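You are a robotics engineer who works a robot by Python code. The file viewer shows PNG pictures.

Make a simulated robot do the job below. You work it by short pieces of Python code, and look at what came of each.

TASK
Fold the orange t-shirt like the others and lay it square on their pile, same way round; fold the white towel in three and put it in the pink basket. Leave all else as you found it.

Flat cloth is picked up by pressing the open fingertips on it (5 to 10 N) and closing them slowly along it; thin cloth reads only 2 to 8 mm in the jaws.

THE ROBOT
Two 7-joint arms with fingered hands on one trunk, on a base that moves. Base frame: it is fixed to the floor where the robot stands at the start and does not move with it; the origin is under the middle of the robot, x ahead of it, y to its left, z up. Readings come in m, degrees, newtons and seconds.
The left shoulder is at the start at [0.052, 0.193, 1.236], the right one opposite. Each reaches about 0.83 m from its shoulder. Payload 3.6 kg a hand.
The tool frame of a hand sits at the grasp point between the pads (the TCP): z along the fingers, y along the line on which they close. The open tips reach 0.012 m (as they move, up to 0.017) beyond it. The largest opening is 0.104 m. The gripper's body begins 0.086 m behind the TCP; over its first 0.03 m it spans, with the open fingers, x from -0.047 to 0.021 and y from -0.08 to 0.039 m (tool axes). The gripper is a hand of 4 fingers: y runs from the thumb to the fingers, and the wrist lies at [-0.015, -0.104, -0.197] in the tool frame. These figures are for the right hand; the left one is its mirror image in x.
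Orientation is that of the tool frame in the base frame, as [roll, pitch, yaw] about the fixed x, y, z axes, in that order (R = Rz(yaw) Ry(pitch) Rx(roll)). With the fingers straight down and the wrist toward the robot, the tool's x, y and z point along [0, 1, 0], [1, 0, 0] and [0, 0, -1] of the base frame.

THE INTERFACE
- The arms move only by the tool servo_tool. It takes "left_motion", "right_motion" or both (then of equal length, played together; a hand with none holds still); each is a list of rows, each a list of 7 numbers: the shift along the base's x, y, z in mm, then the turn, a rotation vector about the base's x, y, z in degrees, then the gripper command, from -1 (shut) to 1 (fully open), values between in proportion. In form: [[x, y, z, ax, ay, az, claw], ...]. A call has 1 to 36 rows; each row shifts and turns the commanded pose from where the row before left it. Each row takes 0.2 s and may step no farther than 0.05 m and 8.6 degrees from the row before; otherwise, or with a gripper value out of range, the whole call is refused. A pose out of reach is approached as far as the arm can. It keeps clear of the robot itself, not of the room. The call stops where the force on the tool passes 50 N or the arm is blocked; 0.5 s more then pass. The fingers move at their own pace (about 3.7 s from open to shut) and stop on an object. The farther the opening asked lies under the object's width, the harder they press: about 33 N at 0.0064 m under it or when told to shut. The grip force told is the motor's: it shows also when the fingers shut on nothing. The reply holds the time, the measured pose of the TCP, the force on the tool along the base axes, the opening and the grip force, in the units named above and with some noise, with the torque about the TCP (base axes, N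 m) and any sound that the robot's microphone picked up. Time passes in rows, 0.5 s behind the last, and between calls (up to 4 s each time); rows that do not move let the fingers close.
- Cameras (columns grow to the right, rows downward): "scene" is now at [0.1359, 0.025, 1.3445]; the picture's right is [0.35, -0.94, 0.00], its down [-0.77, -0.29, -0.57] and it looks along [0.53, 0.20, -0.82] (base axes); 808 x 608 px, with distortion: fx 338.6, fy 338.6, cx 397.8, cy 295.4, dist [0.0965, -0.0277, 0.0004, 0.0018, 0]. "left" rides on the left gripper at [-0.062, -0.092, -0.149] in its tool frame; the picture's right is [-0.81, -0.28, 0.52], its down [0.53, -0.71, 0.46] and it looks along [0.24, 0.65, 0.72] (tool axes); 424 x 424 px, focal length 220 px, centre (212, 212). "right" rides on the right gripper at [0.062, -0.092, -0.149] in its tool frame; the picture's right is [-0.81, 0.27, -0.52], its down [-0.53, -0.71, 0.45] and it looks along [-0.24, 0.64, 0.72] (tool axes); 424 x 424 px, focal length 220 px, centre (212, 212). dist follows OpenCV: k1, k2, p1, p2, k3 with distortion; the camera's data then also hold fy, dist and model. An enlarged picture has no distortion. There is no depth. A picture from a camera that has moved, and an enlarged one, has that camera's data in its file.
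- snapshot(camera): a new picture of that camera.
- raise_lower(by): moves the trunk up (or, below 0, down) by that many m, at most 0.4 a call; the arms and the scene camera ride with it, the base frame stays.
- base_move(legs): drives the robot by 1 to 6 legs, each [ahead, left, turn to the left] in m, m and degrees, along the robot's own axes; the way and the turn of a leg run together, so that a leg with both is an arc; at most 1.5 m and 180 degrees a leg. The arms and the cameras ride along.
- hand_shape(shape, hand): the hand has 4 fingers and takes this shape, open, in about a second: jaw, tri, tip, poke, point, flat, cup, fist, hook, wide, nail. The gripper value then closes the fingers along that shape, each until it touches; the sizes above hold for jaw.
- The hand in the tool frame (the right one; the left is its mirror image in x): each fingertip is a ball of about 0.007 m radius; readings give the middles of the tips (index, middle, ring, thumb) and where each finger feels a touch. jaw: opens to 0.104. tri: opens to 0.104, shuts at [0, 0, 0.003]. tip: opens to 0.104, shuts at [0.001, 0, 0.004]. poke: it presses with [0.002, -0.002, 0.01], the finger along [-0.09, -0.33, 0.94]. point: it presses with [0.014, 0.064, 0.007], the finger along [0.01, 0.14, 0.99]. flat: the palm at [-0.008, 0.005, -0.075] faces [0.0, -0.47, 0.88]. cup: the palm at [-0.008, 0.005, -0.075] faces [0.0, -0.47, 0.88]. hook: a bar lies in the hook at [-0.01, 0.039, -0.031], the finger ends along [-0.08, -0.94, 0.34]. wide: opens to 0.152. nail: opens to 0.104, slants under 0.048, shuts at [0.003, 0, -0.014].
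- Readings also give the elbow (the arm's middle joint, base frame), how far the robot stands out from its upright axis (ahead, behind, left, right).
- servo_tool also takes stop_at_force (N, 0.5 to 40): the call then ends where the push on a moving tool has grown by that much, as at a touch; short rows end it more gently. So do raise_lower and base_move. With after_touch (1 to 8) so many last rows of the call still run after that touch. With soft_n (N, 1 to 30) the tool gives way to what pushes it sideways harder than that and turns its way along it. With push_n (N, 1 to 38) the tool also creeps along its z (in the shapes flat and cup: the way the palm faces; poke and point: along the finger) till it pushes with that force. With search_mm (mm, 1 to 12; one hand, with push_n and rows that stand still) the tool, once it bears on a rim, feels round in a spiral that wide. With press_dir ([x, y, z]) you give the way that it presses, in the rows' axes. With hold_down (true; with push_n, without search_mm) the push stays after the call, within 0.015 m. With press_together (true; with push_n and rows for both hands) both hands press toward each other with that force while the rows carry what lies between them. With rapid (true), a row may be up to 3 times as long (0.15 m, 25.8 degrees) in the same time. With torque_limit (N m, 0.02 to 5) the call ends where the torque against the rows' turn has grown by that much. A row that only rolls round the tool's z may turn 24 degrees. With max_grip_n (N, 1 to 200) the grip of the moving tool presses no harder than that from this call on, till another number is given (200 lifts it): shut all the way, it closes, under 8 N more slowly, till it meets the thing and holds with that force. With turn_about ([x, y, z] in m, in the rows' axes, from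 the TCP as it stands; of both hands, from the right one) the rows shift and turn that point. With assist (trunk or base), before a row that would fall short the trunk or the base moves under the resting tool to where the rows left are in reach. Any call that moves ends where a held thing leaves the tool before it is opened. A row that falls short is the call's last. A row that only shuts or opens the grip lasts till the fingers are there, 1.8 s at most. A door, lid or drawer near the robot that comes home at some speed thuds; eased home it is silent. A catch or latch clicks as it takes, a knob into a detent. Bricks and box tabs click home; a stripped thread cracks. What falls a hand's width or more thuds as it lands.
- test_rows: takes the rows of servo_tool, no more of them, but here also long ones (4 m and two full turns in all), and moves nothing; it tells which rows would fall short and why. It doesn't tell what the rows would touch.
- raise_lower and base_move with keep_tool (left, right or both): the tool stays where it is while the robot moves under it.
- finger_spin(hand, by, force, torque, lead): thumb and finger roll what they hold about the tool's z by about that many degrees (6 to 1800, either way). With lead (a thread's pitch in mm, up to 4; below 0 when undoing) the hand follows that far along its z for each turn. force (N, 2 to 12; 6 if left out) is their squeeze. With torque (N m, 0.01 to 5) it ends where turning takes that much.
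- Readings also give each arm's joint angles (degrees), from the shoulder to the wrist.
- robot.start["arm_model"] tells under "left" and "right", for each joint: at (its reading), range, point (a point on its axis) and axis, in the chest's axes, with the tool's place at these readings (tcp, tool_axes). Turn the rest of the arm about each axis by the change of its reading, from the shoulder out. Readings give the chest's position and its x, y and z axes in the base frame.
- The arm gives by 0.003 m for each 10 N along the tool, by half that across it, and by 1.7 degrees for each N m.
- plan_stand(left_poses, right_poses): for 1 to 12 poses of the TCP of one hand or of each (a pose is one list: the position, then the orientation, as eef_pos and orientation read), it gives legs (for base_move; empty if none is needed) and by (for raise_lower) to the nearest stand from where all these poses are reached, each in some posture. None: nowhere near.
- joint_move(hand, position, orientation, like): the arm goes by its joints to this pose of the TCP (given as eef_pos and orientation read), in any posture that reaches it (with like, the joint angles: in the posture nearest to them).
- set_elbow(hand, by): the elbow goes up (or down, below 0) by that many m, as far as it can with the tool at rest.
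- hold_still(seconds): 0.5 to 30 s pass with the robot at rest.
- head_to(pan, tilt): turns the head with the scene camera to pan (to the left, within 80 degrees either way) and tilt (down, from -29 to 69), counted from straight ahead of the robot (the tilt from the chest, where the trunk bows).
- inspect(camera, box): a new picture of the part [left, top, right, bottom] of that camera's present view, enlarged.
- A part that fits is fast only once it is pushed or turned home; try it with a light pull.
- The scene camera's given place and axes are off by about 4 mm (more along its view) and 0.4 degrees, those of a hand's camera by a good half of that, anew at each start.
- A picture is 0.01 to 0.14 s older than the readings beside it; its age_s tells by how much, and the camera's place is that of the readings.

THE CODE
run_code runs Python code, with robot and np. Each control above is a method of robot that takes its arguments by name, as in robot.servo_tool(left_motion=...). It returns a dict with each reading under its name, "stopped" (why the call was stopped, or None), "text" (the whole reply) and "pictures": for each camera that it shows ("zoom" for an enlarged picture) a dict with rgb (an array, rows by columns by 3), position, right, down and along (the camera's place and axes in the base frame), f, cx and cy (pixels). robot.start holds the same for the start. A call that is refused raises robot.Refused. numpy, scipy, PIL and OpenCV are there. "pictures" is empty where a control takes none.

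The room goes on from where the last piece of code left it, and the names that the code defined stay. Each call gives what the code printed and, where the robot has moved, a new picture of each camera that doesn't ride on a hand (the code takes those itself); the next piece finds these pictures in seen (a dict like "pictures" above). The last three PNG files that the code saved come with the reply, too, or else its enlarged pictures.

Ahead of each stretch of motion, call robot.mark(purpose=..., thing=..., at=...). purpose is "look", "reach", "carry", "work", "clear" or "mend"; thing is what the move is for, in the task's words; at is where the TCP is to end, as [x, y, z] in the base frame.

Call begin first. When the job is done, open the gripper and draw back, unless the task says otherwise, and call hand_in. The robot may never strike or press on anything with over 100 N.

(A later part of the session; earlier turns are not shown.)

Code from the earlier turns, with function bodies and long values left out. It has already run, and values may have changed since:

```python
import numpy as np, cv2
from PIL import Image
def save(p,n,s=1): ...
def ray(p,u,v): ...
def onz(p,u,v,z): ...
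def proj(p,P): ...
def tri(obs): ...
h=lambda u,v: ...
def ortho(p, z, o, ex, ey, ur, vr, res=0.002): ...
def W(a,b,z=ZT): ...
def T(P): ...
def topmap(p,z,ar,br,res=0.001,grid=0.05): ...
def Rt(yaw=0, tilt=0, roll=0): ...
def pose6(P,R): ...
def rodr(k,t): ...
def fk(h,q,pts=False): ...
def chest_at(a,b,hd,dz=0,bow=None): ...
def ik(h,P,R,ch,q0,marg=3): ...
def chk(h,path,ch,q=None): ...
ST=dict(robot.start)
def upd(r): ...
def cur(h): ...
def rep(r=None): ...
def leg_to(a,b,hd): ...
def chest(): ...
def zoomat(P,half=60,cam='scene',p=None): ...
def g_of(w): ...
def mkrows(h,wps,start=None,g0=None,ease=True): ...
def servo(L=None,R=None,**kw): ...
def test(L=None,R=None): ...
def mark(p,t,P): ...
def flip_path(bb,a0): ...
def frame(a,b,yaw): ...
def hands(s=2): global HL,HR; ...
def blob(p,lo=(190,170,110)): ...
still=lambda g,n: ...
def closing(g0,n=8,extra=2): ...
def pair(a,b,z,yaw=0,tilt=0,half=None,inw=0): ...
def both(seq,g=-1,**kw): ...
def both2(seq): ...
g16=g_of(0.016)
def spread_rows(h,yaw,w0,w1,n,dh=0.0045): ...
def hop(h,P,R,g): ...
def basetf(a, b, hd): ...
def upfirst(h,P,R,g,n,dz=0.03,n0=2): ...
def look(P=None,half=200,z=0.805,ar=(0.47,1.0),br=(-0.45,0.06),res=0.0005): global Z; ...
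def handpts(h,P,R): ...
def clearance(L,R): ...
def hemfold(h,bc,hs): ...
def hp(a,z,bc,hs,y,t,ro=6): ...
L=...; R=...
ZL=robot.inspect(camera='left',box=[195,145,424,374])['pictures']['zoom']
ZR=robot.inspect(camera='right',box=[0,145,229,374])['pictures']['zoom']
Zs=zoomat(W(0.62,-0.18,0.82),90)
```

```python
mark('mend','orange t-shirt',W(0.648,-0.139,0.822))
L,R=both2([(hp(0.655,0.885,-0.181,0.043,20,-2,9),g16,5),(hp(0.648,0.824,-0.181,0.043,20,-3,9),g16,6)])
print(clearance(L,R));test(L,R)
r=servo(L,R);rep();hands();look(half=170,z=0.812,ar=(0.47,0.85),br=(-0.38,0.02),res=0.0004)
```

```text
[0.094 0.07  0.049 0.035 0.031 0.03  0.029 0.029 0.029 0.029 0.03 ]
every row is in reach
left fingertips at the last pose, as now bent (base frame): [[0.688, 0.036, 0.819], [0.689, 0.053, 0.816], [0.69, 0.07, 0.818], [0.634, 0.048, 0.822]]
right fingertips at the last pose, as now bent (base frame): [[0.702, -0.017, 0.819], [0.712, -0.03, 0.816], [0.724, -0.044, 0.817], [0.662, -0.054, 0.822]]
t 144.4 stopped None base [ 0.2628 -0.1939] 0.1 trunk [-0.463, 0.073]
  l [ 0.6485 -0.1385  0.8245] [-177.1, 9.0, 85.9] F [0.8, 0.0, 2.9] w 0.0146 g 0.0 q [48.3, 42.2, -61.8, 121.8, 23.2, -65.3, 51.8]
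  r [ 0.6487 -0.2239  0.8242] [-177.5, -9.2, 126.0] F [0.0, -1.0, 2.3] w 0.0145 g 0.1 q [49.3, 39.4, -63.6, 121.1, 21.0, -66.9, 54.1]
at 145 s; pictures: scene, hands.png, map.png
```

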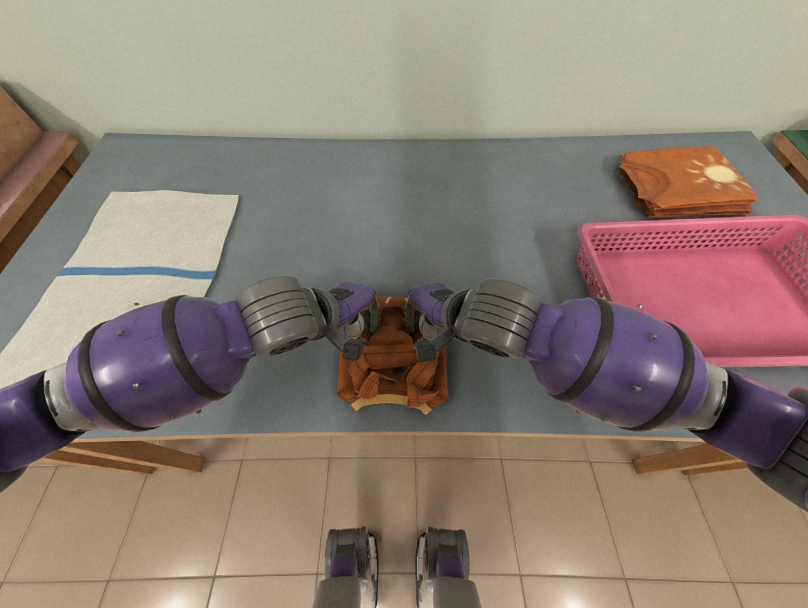

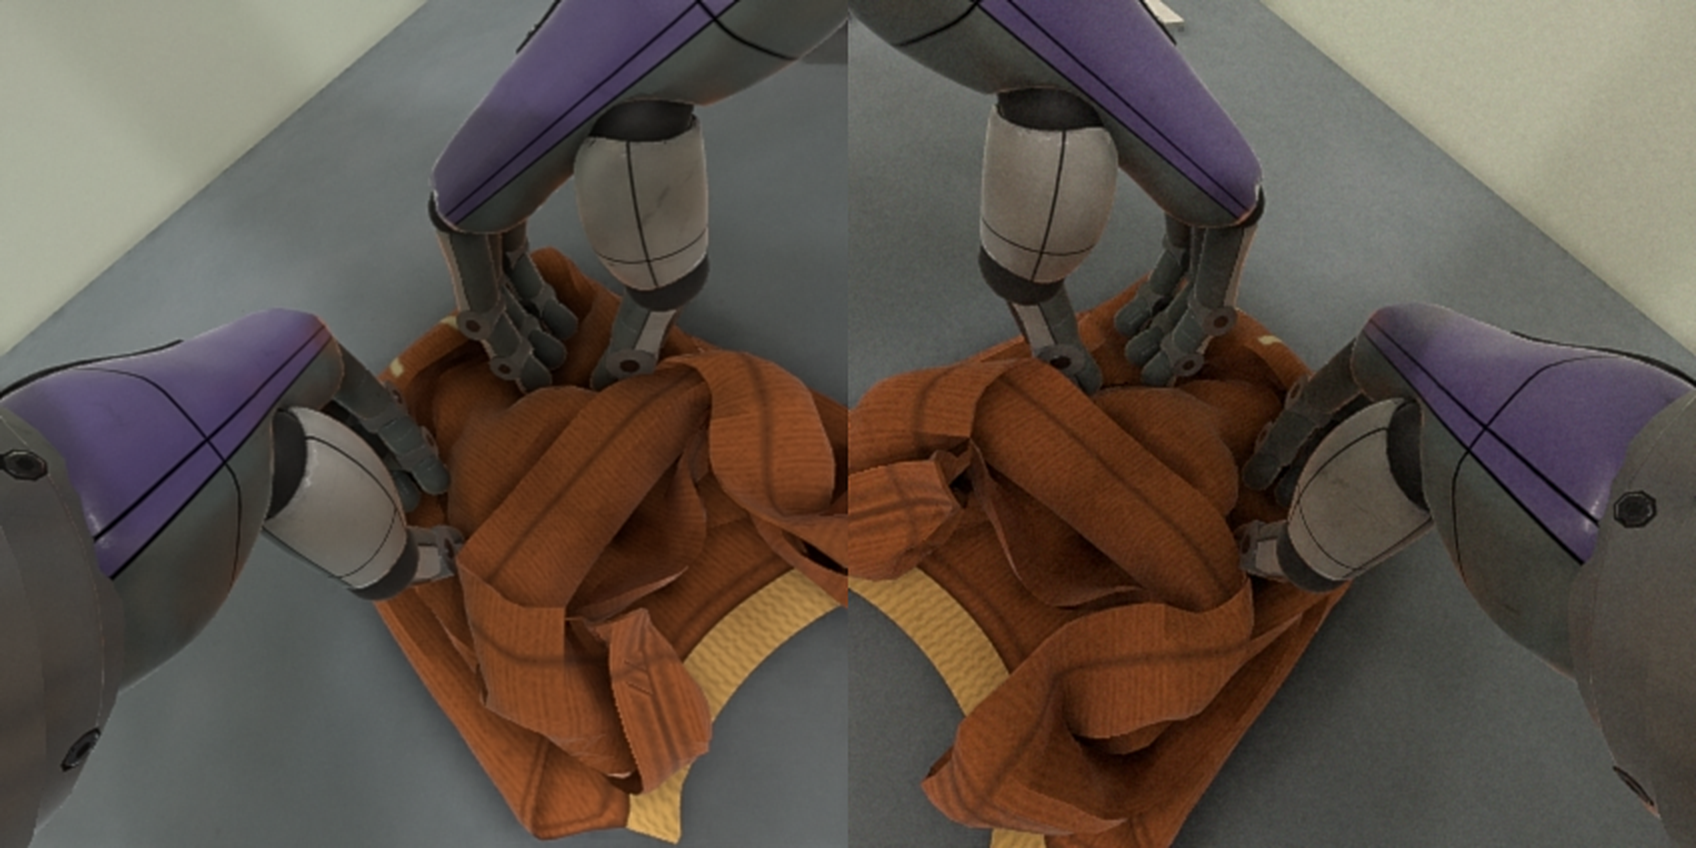

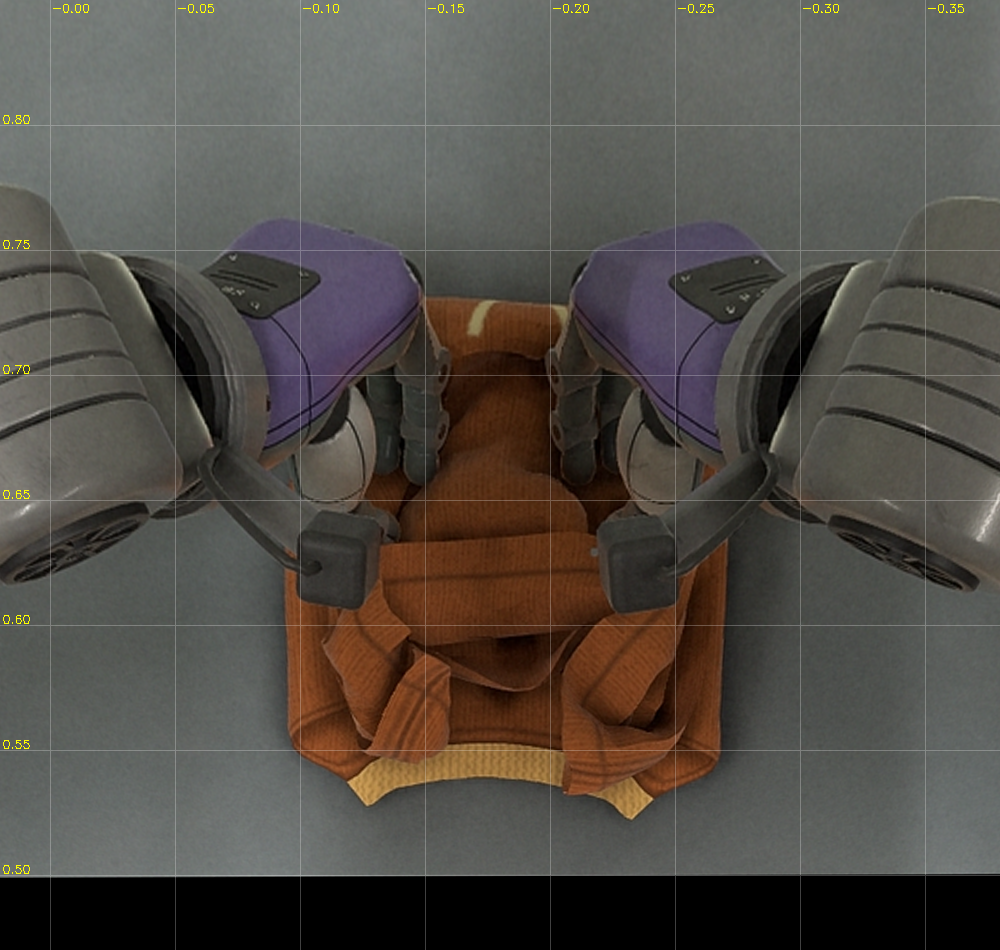

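```python
def thumb_sweep(h,w0,w1,n):
    P0,Rc=cur(h);f=P0+Rc@np.array([0,(w0+0.0145)/2,0.004])
    return mkrows(h,[(f-Rc@np.array([0,(w+0.0145)/2,0.004]),Rc,g_of(w),1) for w in np.linspace(w0,w1,n+1)[1:]],ease=False)
mark('mend','orange t-shirt',W(0.607,-0.124,0.824))
r=servo(thumb_sweep('left',0.016,0.102,17),thumb_sweep('right',0.016,0.102,17),push_n=3.5);rep();hands();look(half=170,z=0.812,ar=(0.47,0.85),br=(-0.38,0.02),res=0.0004)
```

```text
t 148.9 stopped None base [ 0.2628 -0.1939] 0.1 trunk [-0.463, 0.073]
  l [ 0.608  -0.1238  0.8237] [-177.3, 9.0, 85.7] F [0.4, -1.2, 2.7] w 0.0976 g 0.0 q [42.5, 47.3, -61.7, 129.1, 18.5, -65.0, 54.8]
  r [ 0.6088 -0.2384  0.8241] [-177.7, -9.2, 126.0] F [0.8, 0.1, 2.8] w 0.096 g 0.0 q [43.8, 44.1, -63.8, 128.5, 16.2, -67.3, 56.9]
at 152 s; pictures: scene, hands.png, map.png
```

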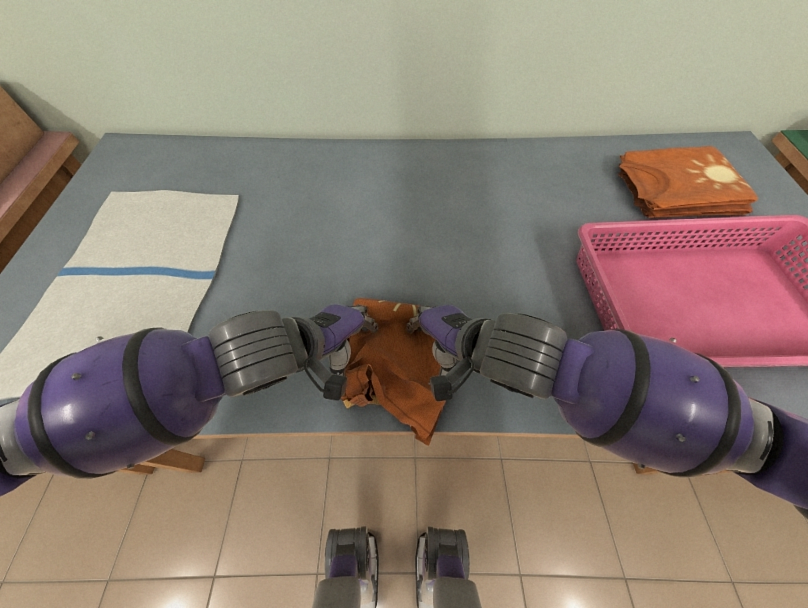

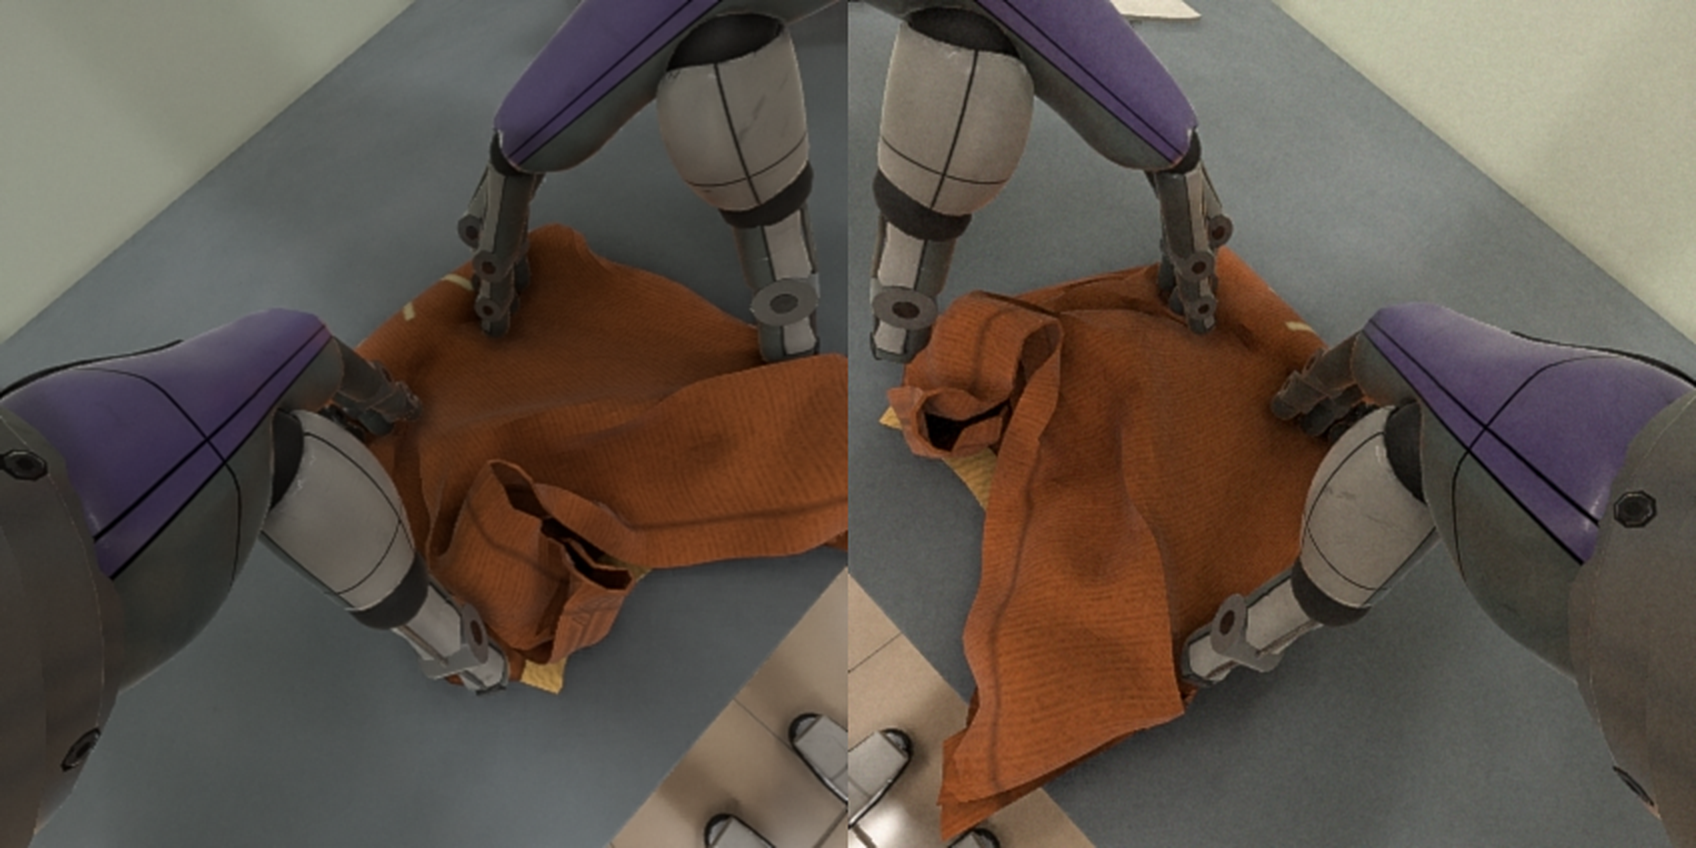

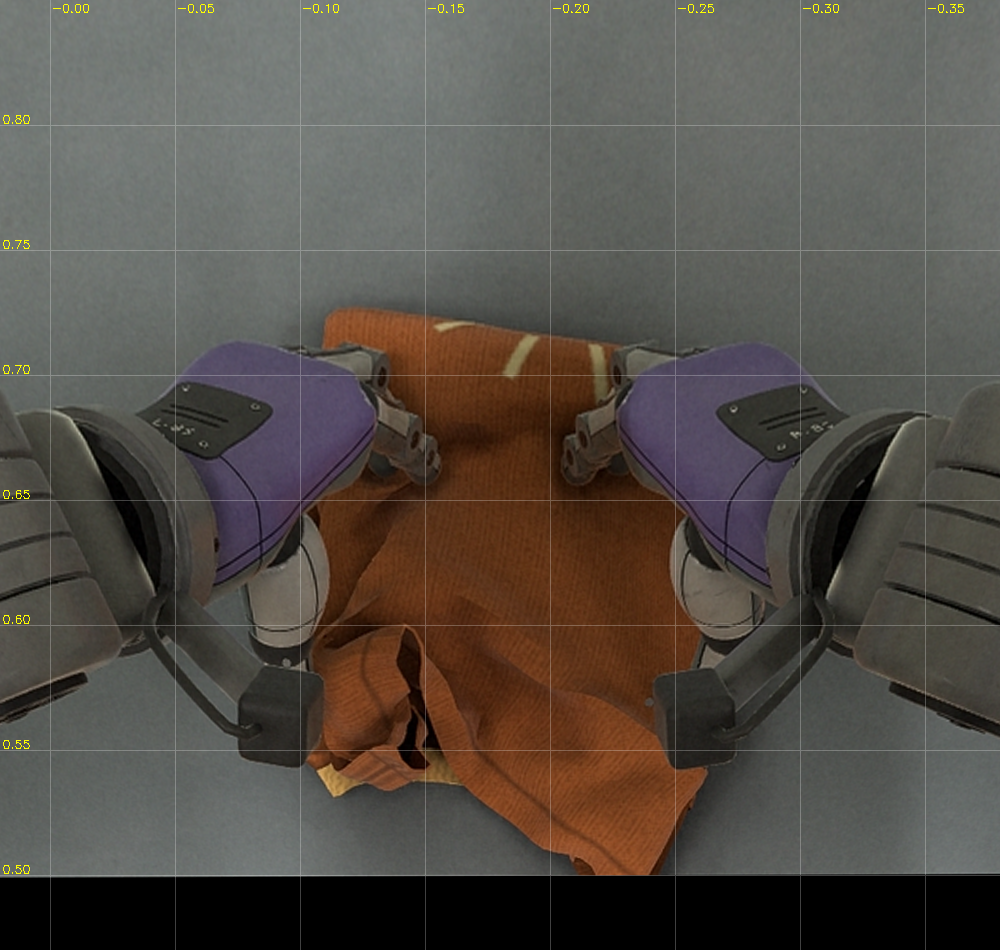

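```python
mark('clear','orange t-shirt',W(0.63,-0.10,0.90))
L,R=both2([(hp(0.612,0.86,-0.181,0.06,21,-2,9),g_of(0.1),3),(hp(0.63,0.905,-0.181,0.085,30,6,7),g_of(0.07),5)])
r=servo(L,R);rep();hands();look(half=170,z=0.812,ar=(0.44,0.82),br=(-0.38,0.02),res=0.0004)
Zs=zoomat(W(0.60,-0.18,0.82),105);save(Zs,'b.png',1.5)
```

```text
t 154.4 stopped None base [ 0.2628 -0.1939] 0.1 trunk [-0.463, 0.073]
  l [ 0.6298 -0.0958  0.9042] [174.5, 6.9, 76.2] F [0.0, 0.0, 0.2] w 0.0709 g 6.8 q [47.7, 58.5, -55.6, 137.9, 29.3, -58.9, 46.3]
  r [ 0.6294 -0.2667  0.9044] [174.8, -7.0, 135.8] F [-0.5, -1.1, -0.1] w 0.0694 g 0.0 q [49.6, 54.8, -57.8, 137.9, 27.5, -62.5, 48.0]
at 154 s; pictures: scene, hands.png, map.png, b.png
```

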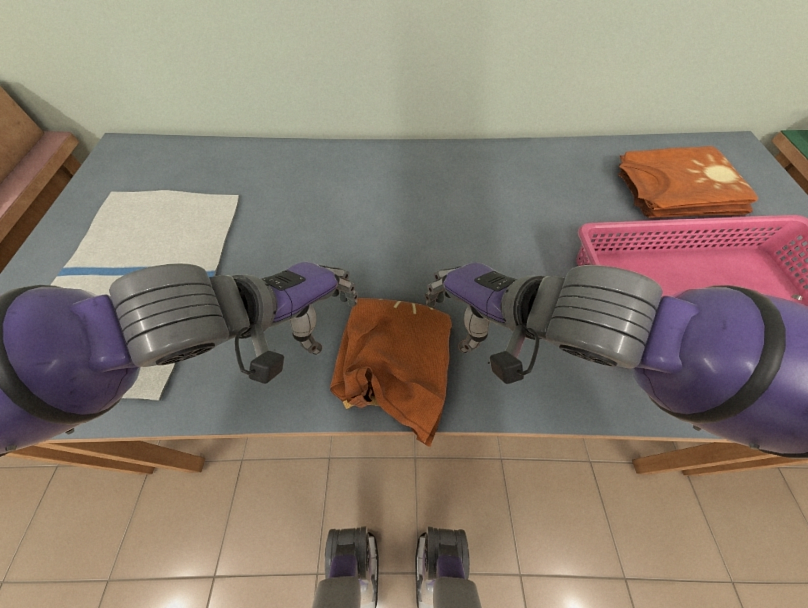

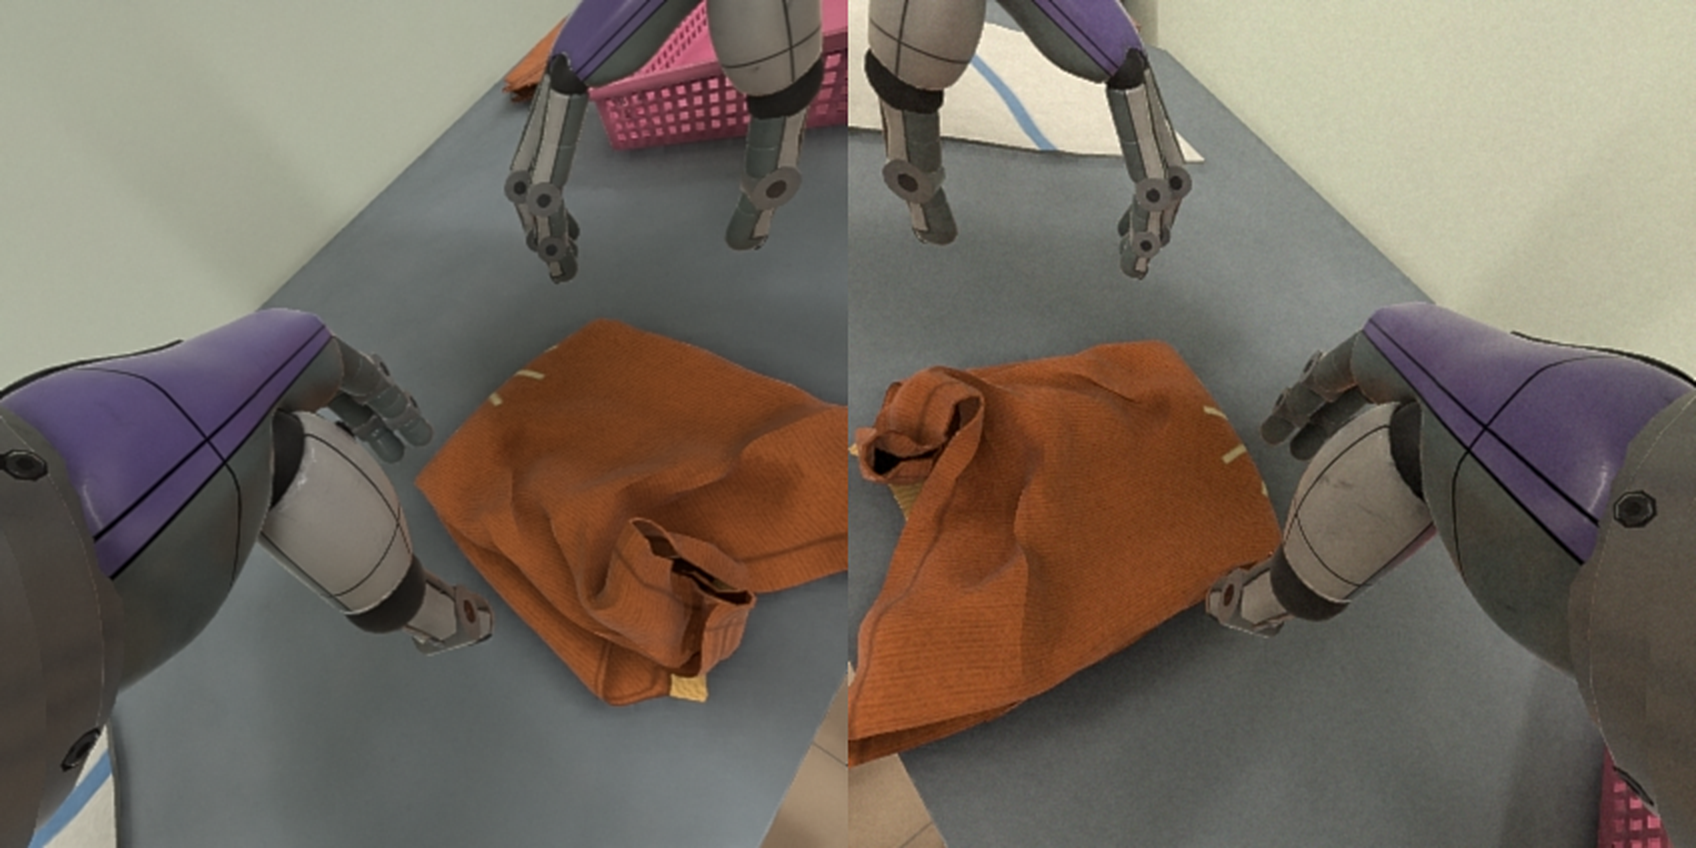

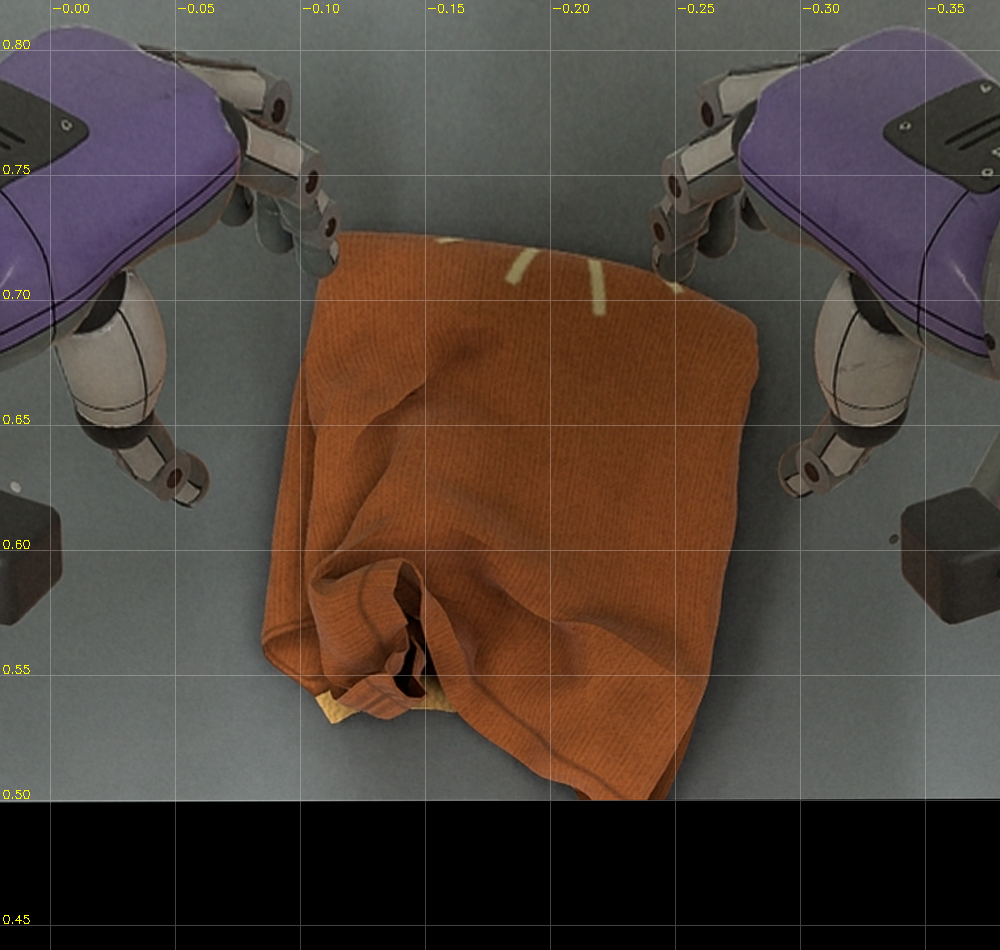

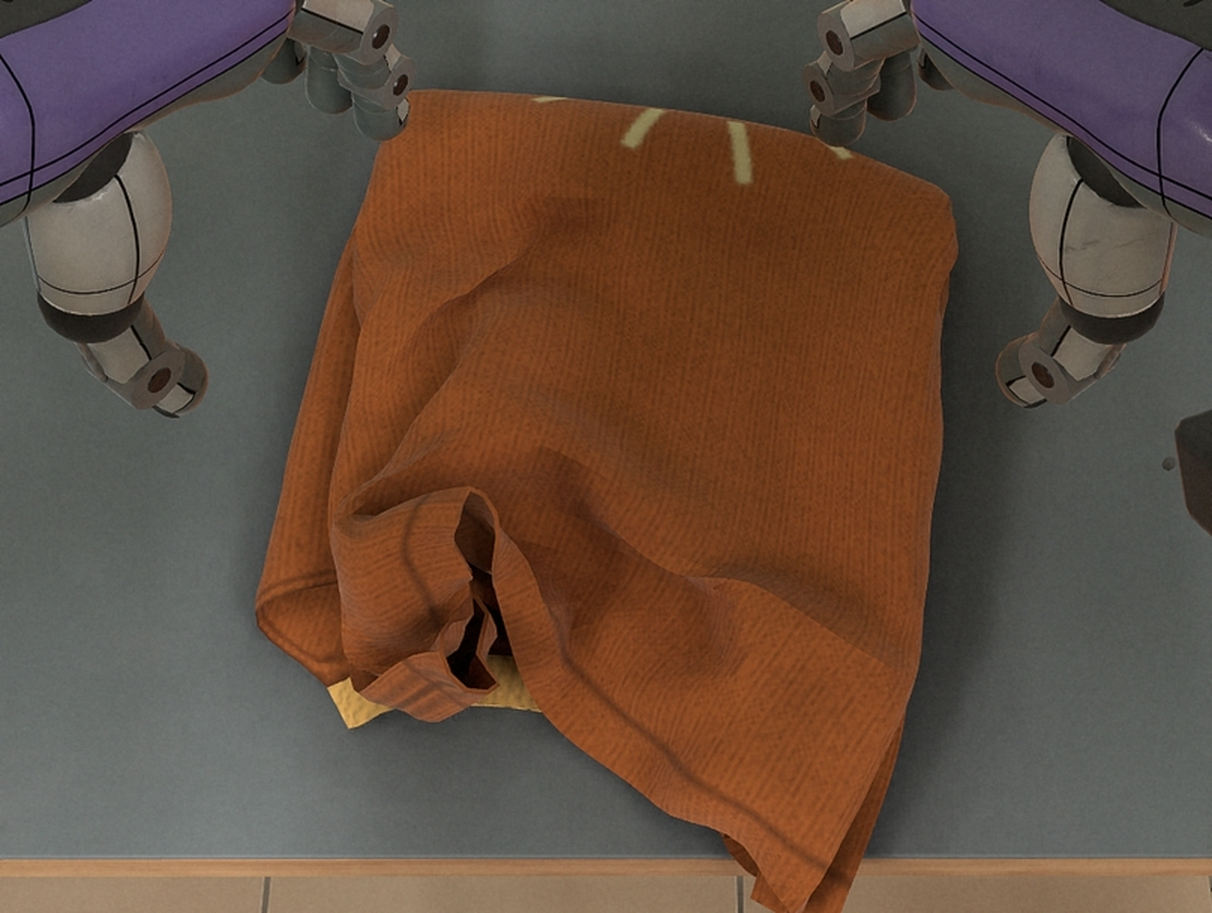

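```python
S4=Zs
hs_=lambda u,v:(u/1.5,v/1.5)
for n,a,b,c in [('apex',(640,519),(980-848,395),(470,488)),('flap tip',(755,598),(860-848,432),(497,688)),('collar L',(706,700),None,(350,728)),('foldL',(417,482),(1165-848,343),(400,92))]:
    obs=[(HL,*h(*a)),(S4,*hs_(*c))]+([(HR,*h(*b))] if b else [])
    X,e=tri(obs);print(n,T(X),e)
ch=chest_at(0.04,-0.19,0)
chk('right',[(W(0.45,-0.225,0.845),Rt(15,60)),(W(0.50,-0.228,0.84),Rt(15,60)),(W(0.6,-0.24,0.95),Rt(20,40)),(W(0.71,-0.25,1.0),Rt(20,20)),(W(0.56,-0.24,0.845),Rt(15,50))],ch,ST['right_joint angles'])
chk('left',[(W(0.57,-0.135,0.90),Rt(-85,0)),(W(0.57,-0.135,0.86),Rt(-85,0)),(W(0.62,-0.12,0.95),Rt(-50,20)),(W(0.72,-0.11,1.0),Rt(-25,20)),(W(0.57,-0.11,0.845),Rt(-25,50))],ch,ST['left_joint angles'])
```

```text
apex [ 0.5737 -0.1472  0.869 ] [0.0011, 0.0017, 0.0006]
flap tip [ 0.5303 -0.1481  0.8609] [0.004, 0.0069, 0.004]
collar L [ 0.5313 -0.1121  0.8073] [0.0006, 0.0006]
foldL [ 0.7176 -0.1133  0.823 ] [0.0003, 0.0019, 0.0016]
r [ 0.45  -0.225  0.845] err 0 0.0 [ 21.  33. -62. 103. -98. -51. 117.] elb [ 0.1  -0.53  0.96] wr [ 0.24 -0.3   0.85]
r [ 0.5   -0.228  0.84 ] err 0 0.0 [ 27.  30. -60.  97. -96. -48. 120.] elb [ 0.13 -0.52  0.96] wr [ 0.29 -0.3   0.85]
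r [ 0.6  -0.24  0.95] err 0 0.0 [ 59.  41. -65. 113. -19. -44.  73.] elb [ 0.25 -0.57  1.04] wr [ 0.41 -0.32  1.03]
r [ 0.71 -0.25  1.  ] err 0 0.0 [ 85.  31. -66.  86.  35. -49.  39.] elb [ 0.35 -0.52  1.12] wr [ 0.56 -0.32  1.15]
r [ 0.56  -0.24   0.845] err 0 0.0 [ 50.  36. -78.  98. -64. -51. 111.] elb [ 0.22 -0.54  1.  ] wr [ 0.35 -0.31  0.89]
l [ 0.57  -0.135  0.9  ] err 0 0.0 [ 73.  27. -52.  78.  81. -74. -51.] elb [0.33 0.12 1.07] wr [ 0.58 -0.03  1.1 ]
l [ 0.57  -0.135  0.86 ] err 0 0.0 [ 71.  25. -53.  73.  80. -70. -55.] elb [0.32 0.11 1.06] wr [ 0.58 -0.03  1.06]
l [ 0.62 -0.12  0.95] err 0 0.0 [ 59.  32. -36.  93.  64. -53. -20.] elb [0.28 0.15 1.03] wr [0.53 0.02 1.1 ]
l [ 0.72 -0.11  1.  ] err 0 0.0 [ 69.  20. -33.  81.  36. -57.   6.] elb [0.33 0.09 1.05] wr [ 0.58 -0.03  1.15]
l [ 0.57  -0.11   0.845] err 0 0.0 [ 21.  22. -25.  95.  25.   2.  -5.] elb [0.12 0.11 0.94] wr [ 0.38 -0.    0.89]
at 154 s; pictures: none, as the robot has not moved
```

```python
mark('mend','orange t-shirt',W(0.563,-0.147,0.895))
r=upd(robot.base_move(legs=[leg_to(0.04,-0.19,0)],keep_tool='left'));rep()
g45=g_of(0.045)
L=mkrows('left',[(W(0.563,-0.145,0.90),Rt(-85,0),g45,10)])
R=mkrows('right',[(W(0.43,-0.235,0.848),Rt(12,58),g45,10)])
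print(clearance(L,R));test(L,R)
```

```text
t 159.3 stopped None base [ 0.0409 -0.1853] 0.4 trunk [-0.463, 0.073]
  l [ 0.6294 -0.0953  0.9046] [174.5, 7.0, 76.3] F [-0.2, -0.1, 0.7] w 0.0715 g 0.1 q [72.5, 36.1, -58.0, 87.6, 55.5, -51.6, 15.5]
  r [ 0.4057 -0.2632  0.904 ] [174.8, -7.0, 135.8] F [-0.3, -1.3, 0.3] w 0.0706 g 0.0 q [49.4, 54.7, -57.9, 137.8, 27.3, -62.4, 48.0]
[0.176 0.179 0.182 0.175 0.166 0.157 0.146 0.134 0.124 0.119]
every row is in reach
left fingertips at the last pose, as now bent (base frame): [[0.591, -0.027, 0.896], [0.607, -0.021, 0.896], [0.622, -0.016, 0.9], [0.567, 0.054, 0.897]]
right fingertips at the last pose, as now bent (base frame): [[0.498, -0.091, 0.881], [0.506, -0.106, 0.881], [0.51, -0.121, 0.883], [0.46, -0.118, 0.809]]
at 159 s; pictures: scene
```

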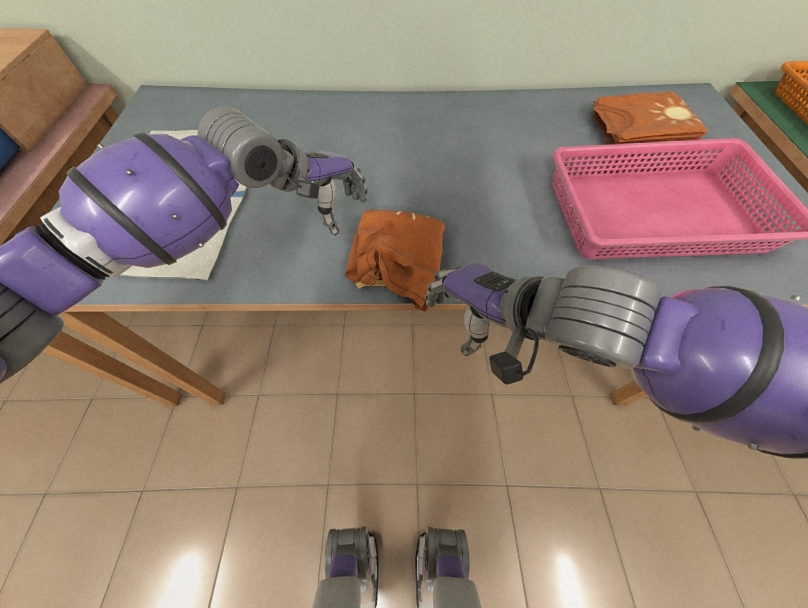

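```python
Zs0=zoomat(W(0.56,-0.18,0.82),70);save(Zs0,'b.png',1.5)
r=servo(L,R);rep();hands()
```

```text
t 161.6 stopped None base [ 0.041  -0.1853] 0.4 trunk [-0.463, 0.073]
  l [ 0.5639 -0.1455  0.8997] [-179.9, -0.2, 20.8] F [0.2, 0.0, 0.3] w 0.0448 g 0.1 q [78.7, 29.1, -62.7, 79.4, 86.7, -67.0, -47.5]
  r [ 0.4305 -0.2352  0.8474] [121.9, 0.0, 117.9] F [-1.8, -0.8, -2.9] w 0.0454 g 0.1 q [10.5, 30.7, -52.3, 107.7, -100.8, -47.4, 113.5]
at 162 s; pictures: scene, b.png, hands.png
```

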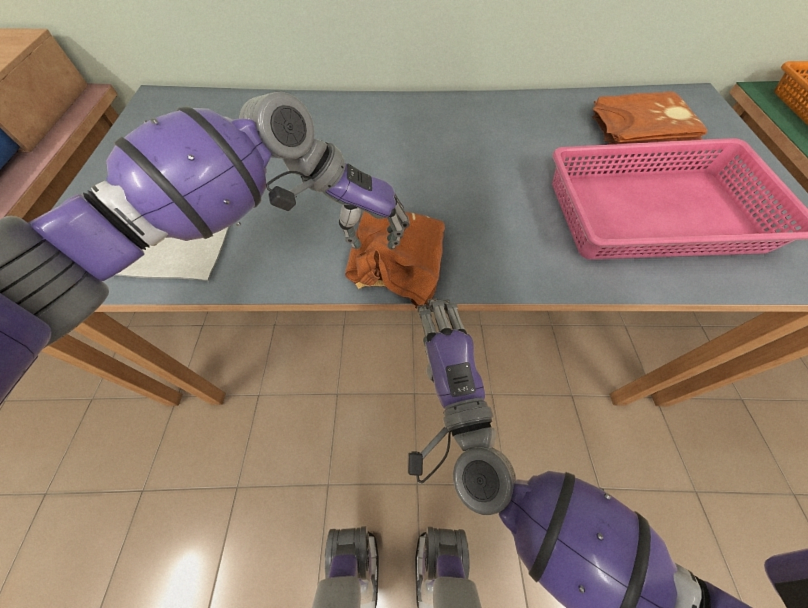

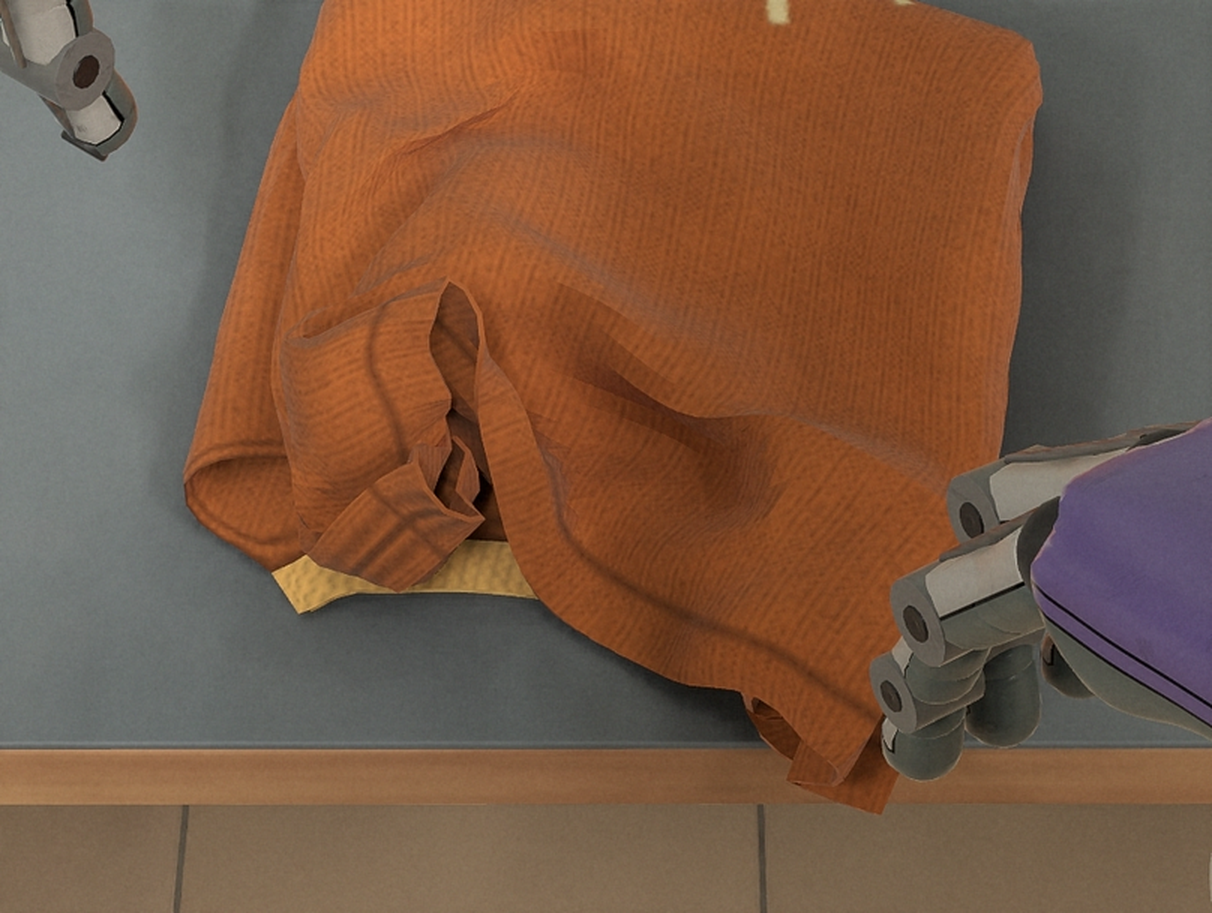

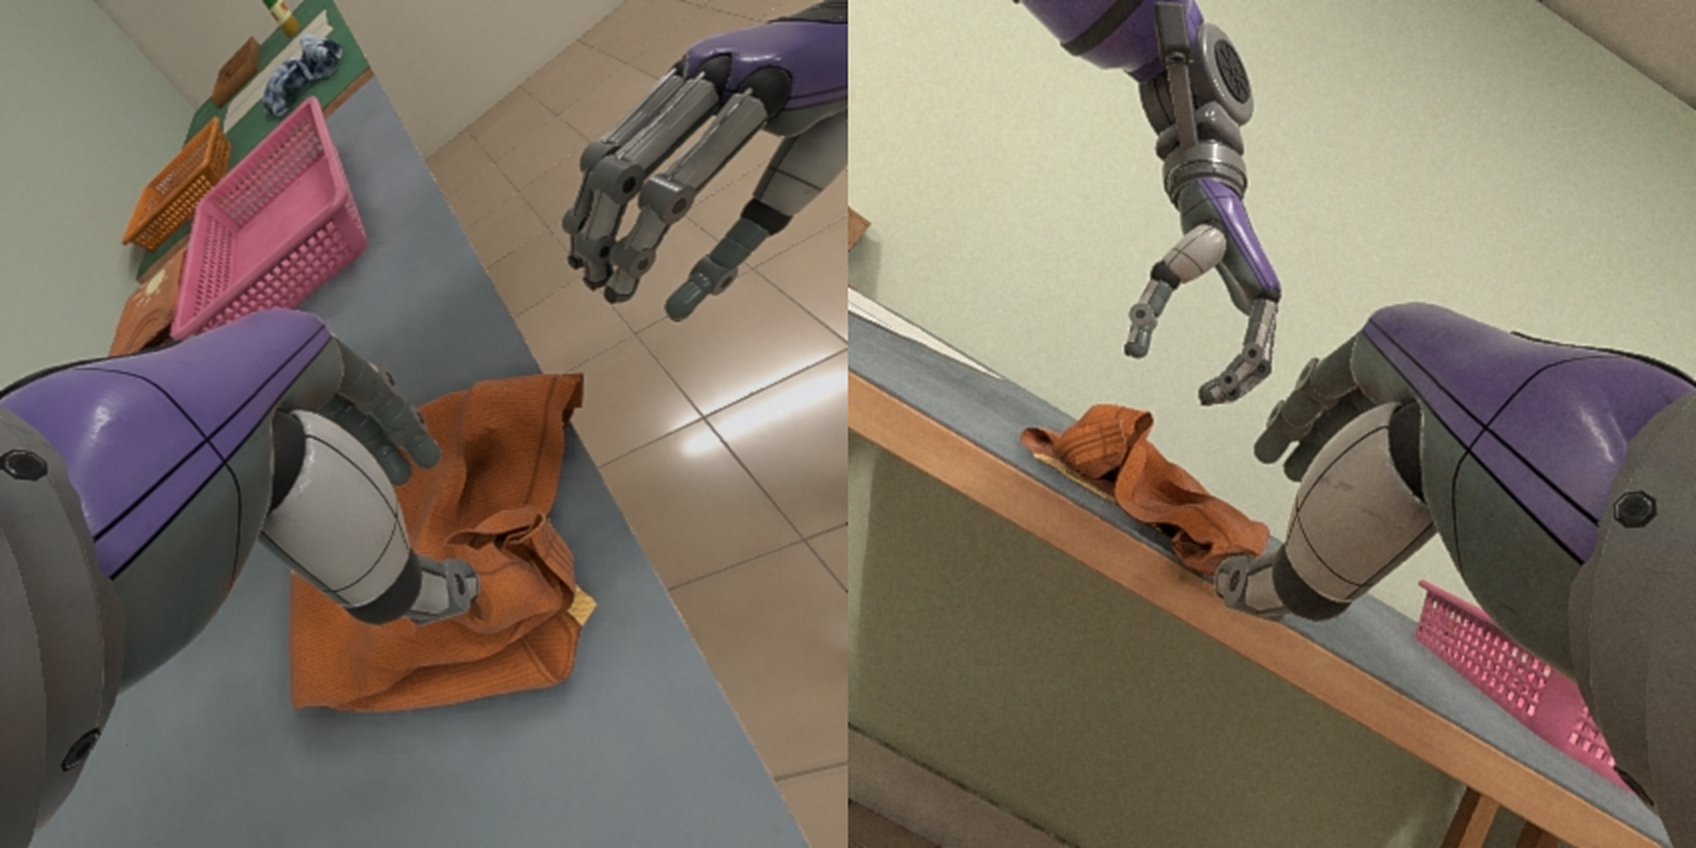

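```python
ZR=robot.inspect(camera='right',box=[130,225,240,335])['pictures']['zoom']
ZL=robot.inspect(camera='left',box=[205,160,335,290])['pictures']['zoom']
Image.fromarray(np.hstack([ZL['rgb'],ZR['rgb']])).resize((1696,848),Image.LANCZOS).save('a.png')
for n,obs in [('lowtip',[(Zs0,*hs_(881,813)),(HL,*h(583,374))]),('lowtip2',[(Zs0,*hs_(787,780)),(HL,*h(582,406))]),('apex',[(Zs0,*hs_(450,282)),(HL,*h(449,541))]),('apex',[(Zs0,*hs_(450,282)),(S4,*hs_(470,488))]),('flap tip',[(Zs0,*hs_(483,519)),(S4,*hs_(497,688))]),('Fcorner',[(Zs0,*hs_(835,785)),(S4,*hs_(812,905))]),('flap in',[(Zs0,*hs_(748,715)),(S4,*hs_(724,840))])]:
    X,e=tri(obs);print(n,T(X),e)
```

```text
lowtip [ 0.4795 -0.2376  0.8058] [0.0004, 0.0004]
lowtip2 [ 0.4897 -0.2184  0.8022] [0.0006, 0.0006]
apex [ 0.5762 -0.1466  0.8613] [0.0002, 0.0002]
apex [ 0.58   -0.1457  0.8565] [0.0004, 0.0004]
flap tip [ 0.5361 -0.153   0.8314] [0.0004, 0.0004]
Fcorner [ 0.4899 -0.2309  0.799 ] [0.0025, 0.0025]
flap in [ 0.505  -0.2105  0.8026] [0.0005, 0.0005]
at 162 s; pictures: a.png
```

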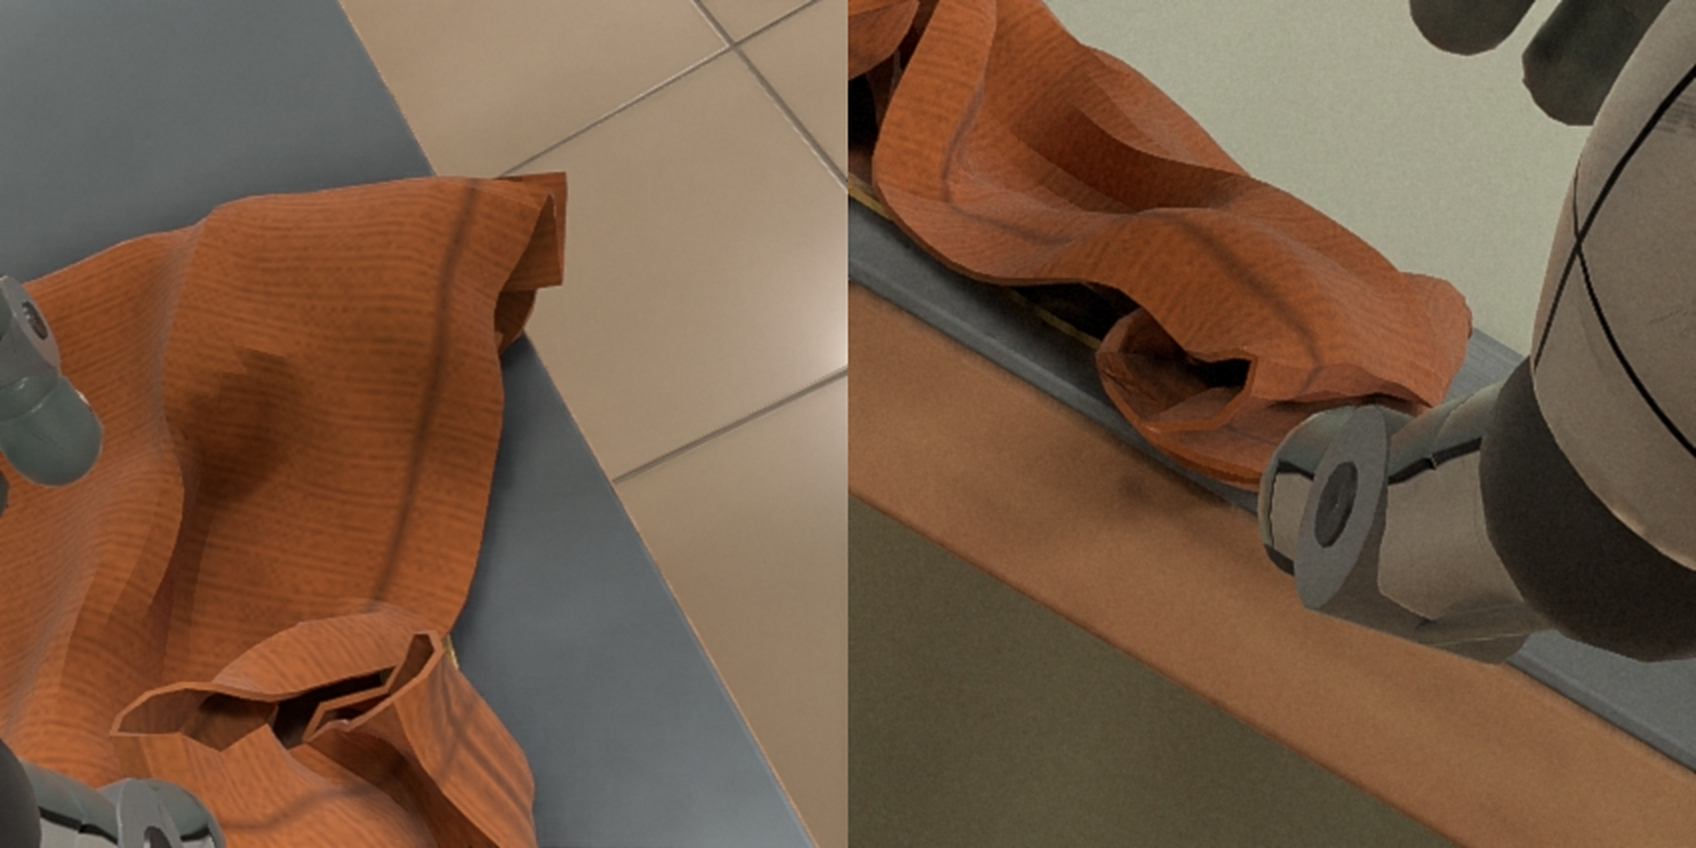

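```python
ae=T(onz(Zs0,*hs_(600,745),0.801))[0];print('edge',ae)
PR=W(ae-0.006,-0.227,0.818);PL=W(0.566,-0.148,0.847)
mark('mend','orange t-shirt',PL)
g40=g_of(0.04)
L=mkrows('left',[(PL,Rt(-85,0),g40,7)])
R=mkrows('right',[(W(0.46,-0.231,0.822),Rt(9,56),g40,4),(PR,Rt(8,55),g40,3)])
print(clearance(L,R))
r=servo(L,R);rep();hands()
```

```text
edge 0.4983521899285338
[0.116 0.109 0.101 0.091 0.079 0.068 0.061]
t 163.6 stopped None base [ 0.041  -0.1853] 0.4 trunk [-0.463, 0.073]
  l [ 0.5662 -0.1483  0.8473] [-179.9, -0.1, 20.9] F [0.0, -0.1, 0.3] w 0.0408 g 0.1 q [75.6, 26.4, -64.9, 72.4, 86.6, -62.2, -53.4]
  r [ 0.492  -0.2267  0.8179] [124.9, -0.1, 113.8] F [-1.7, -0.3, -2.7] w 0.041 g 0.1 q [17.7, 22.2, -49.6, 96.2, -95.4, -44.3, 111.4]
at 164 s; pictures: scene, hands.png
```

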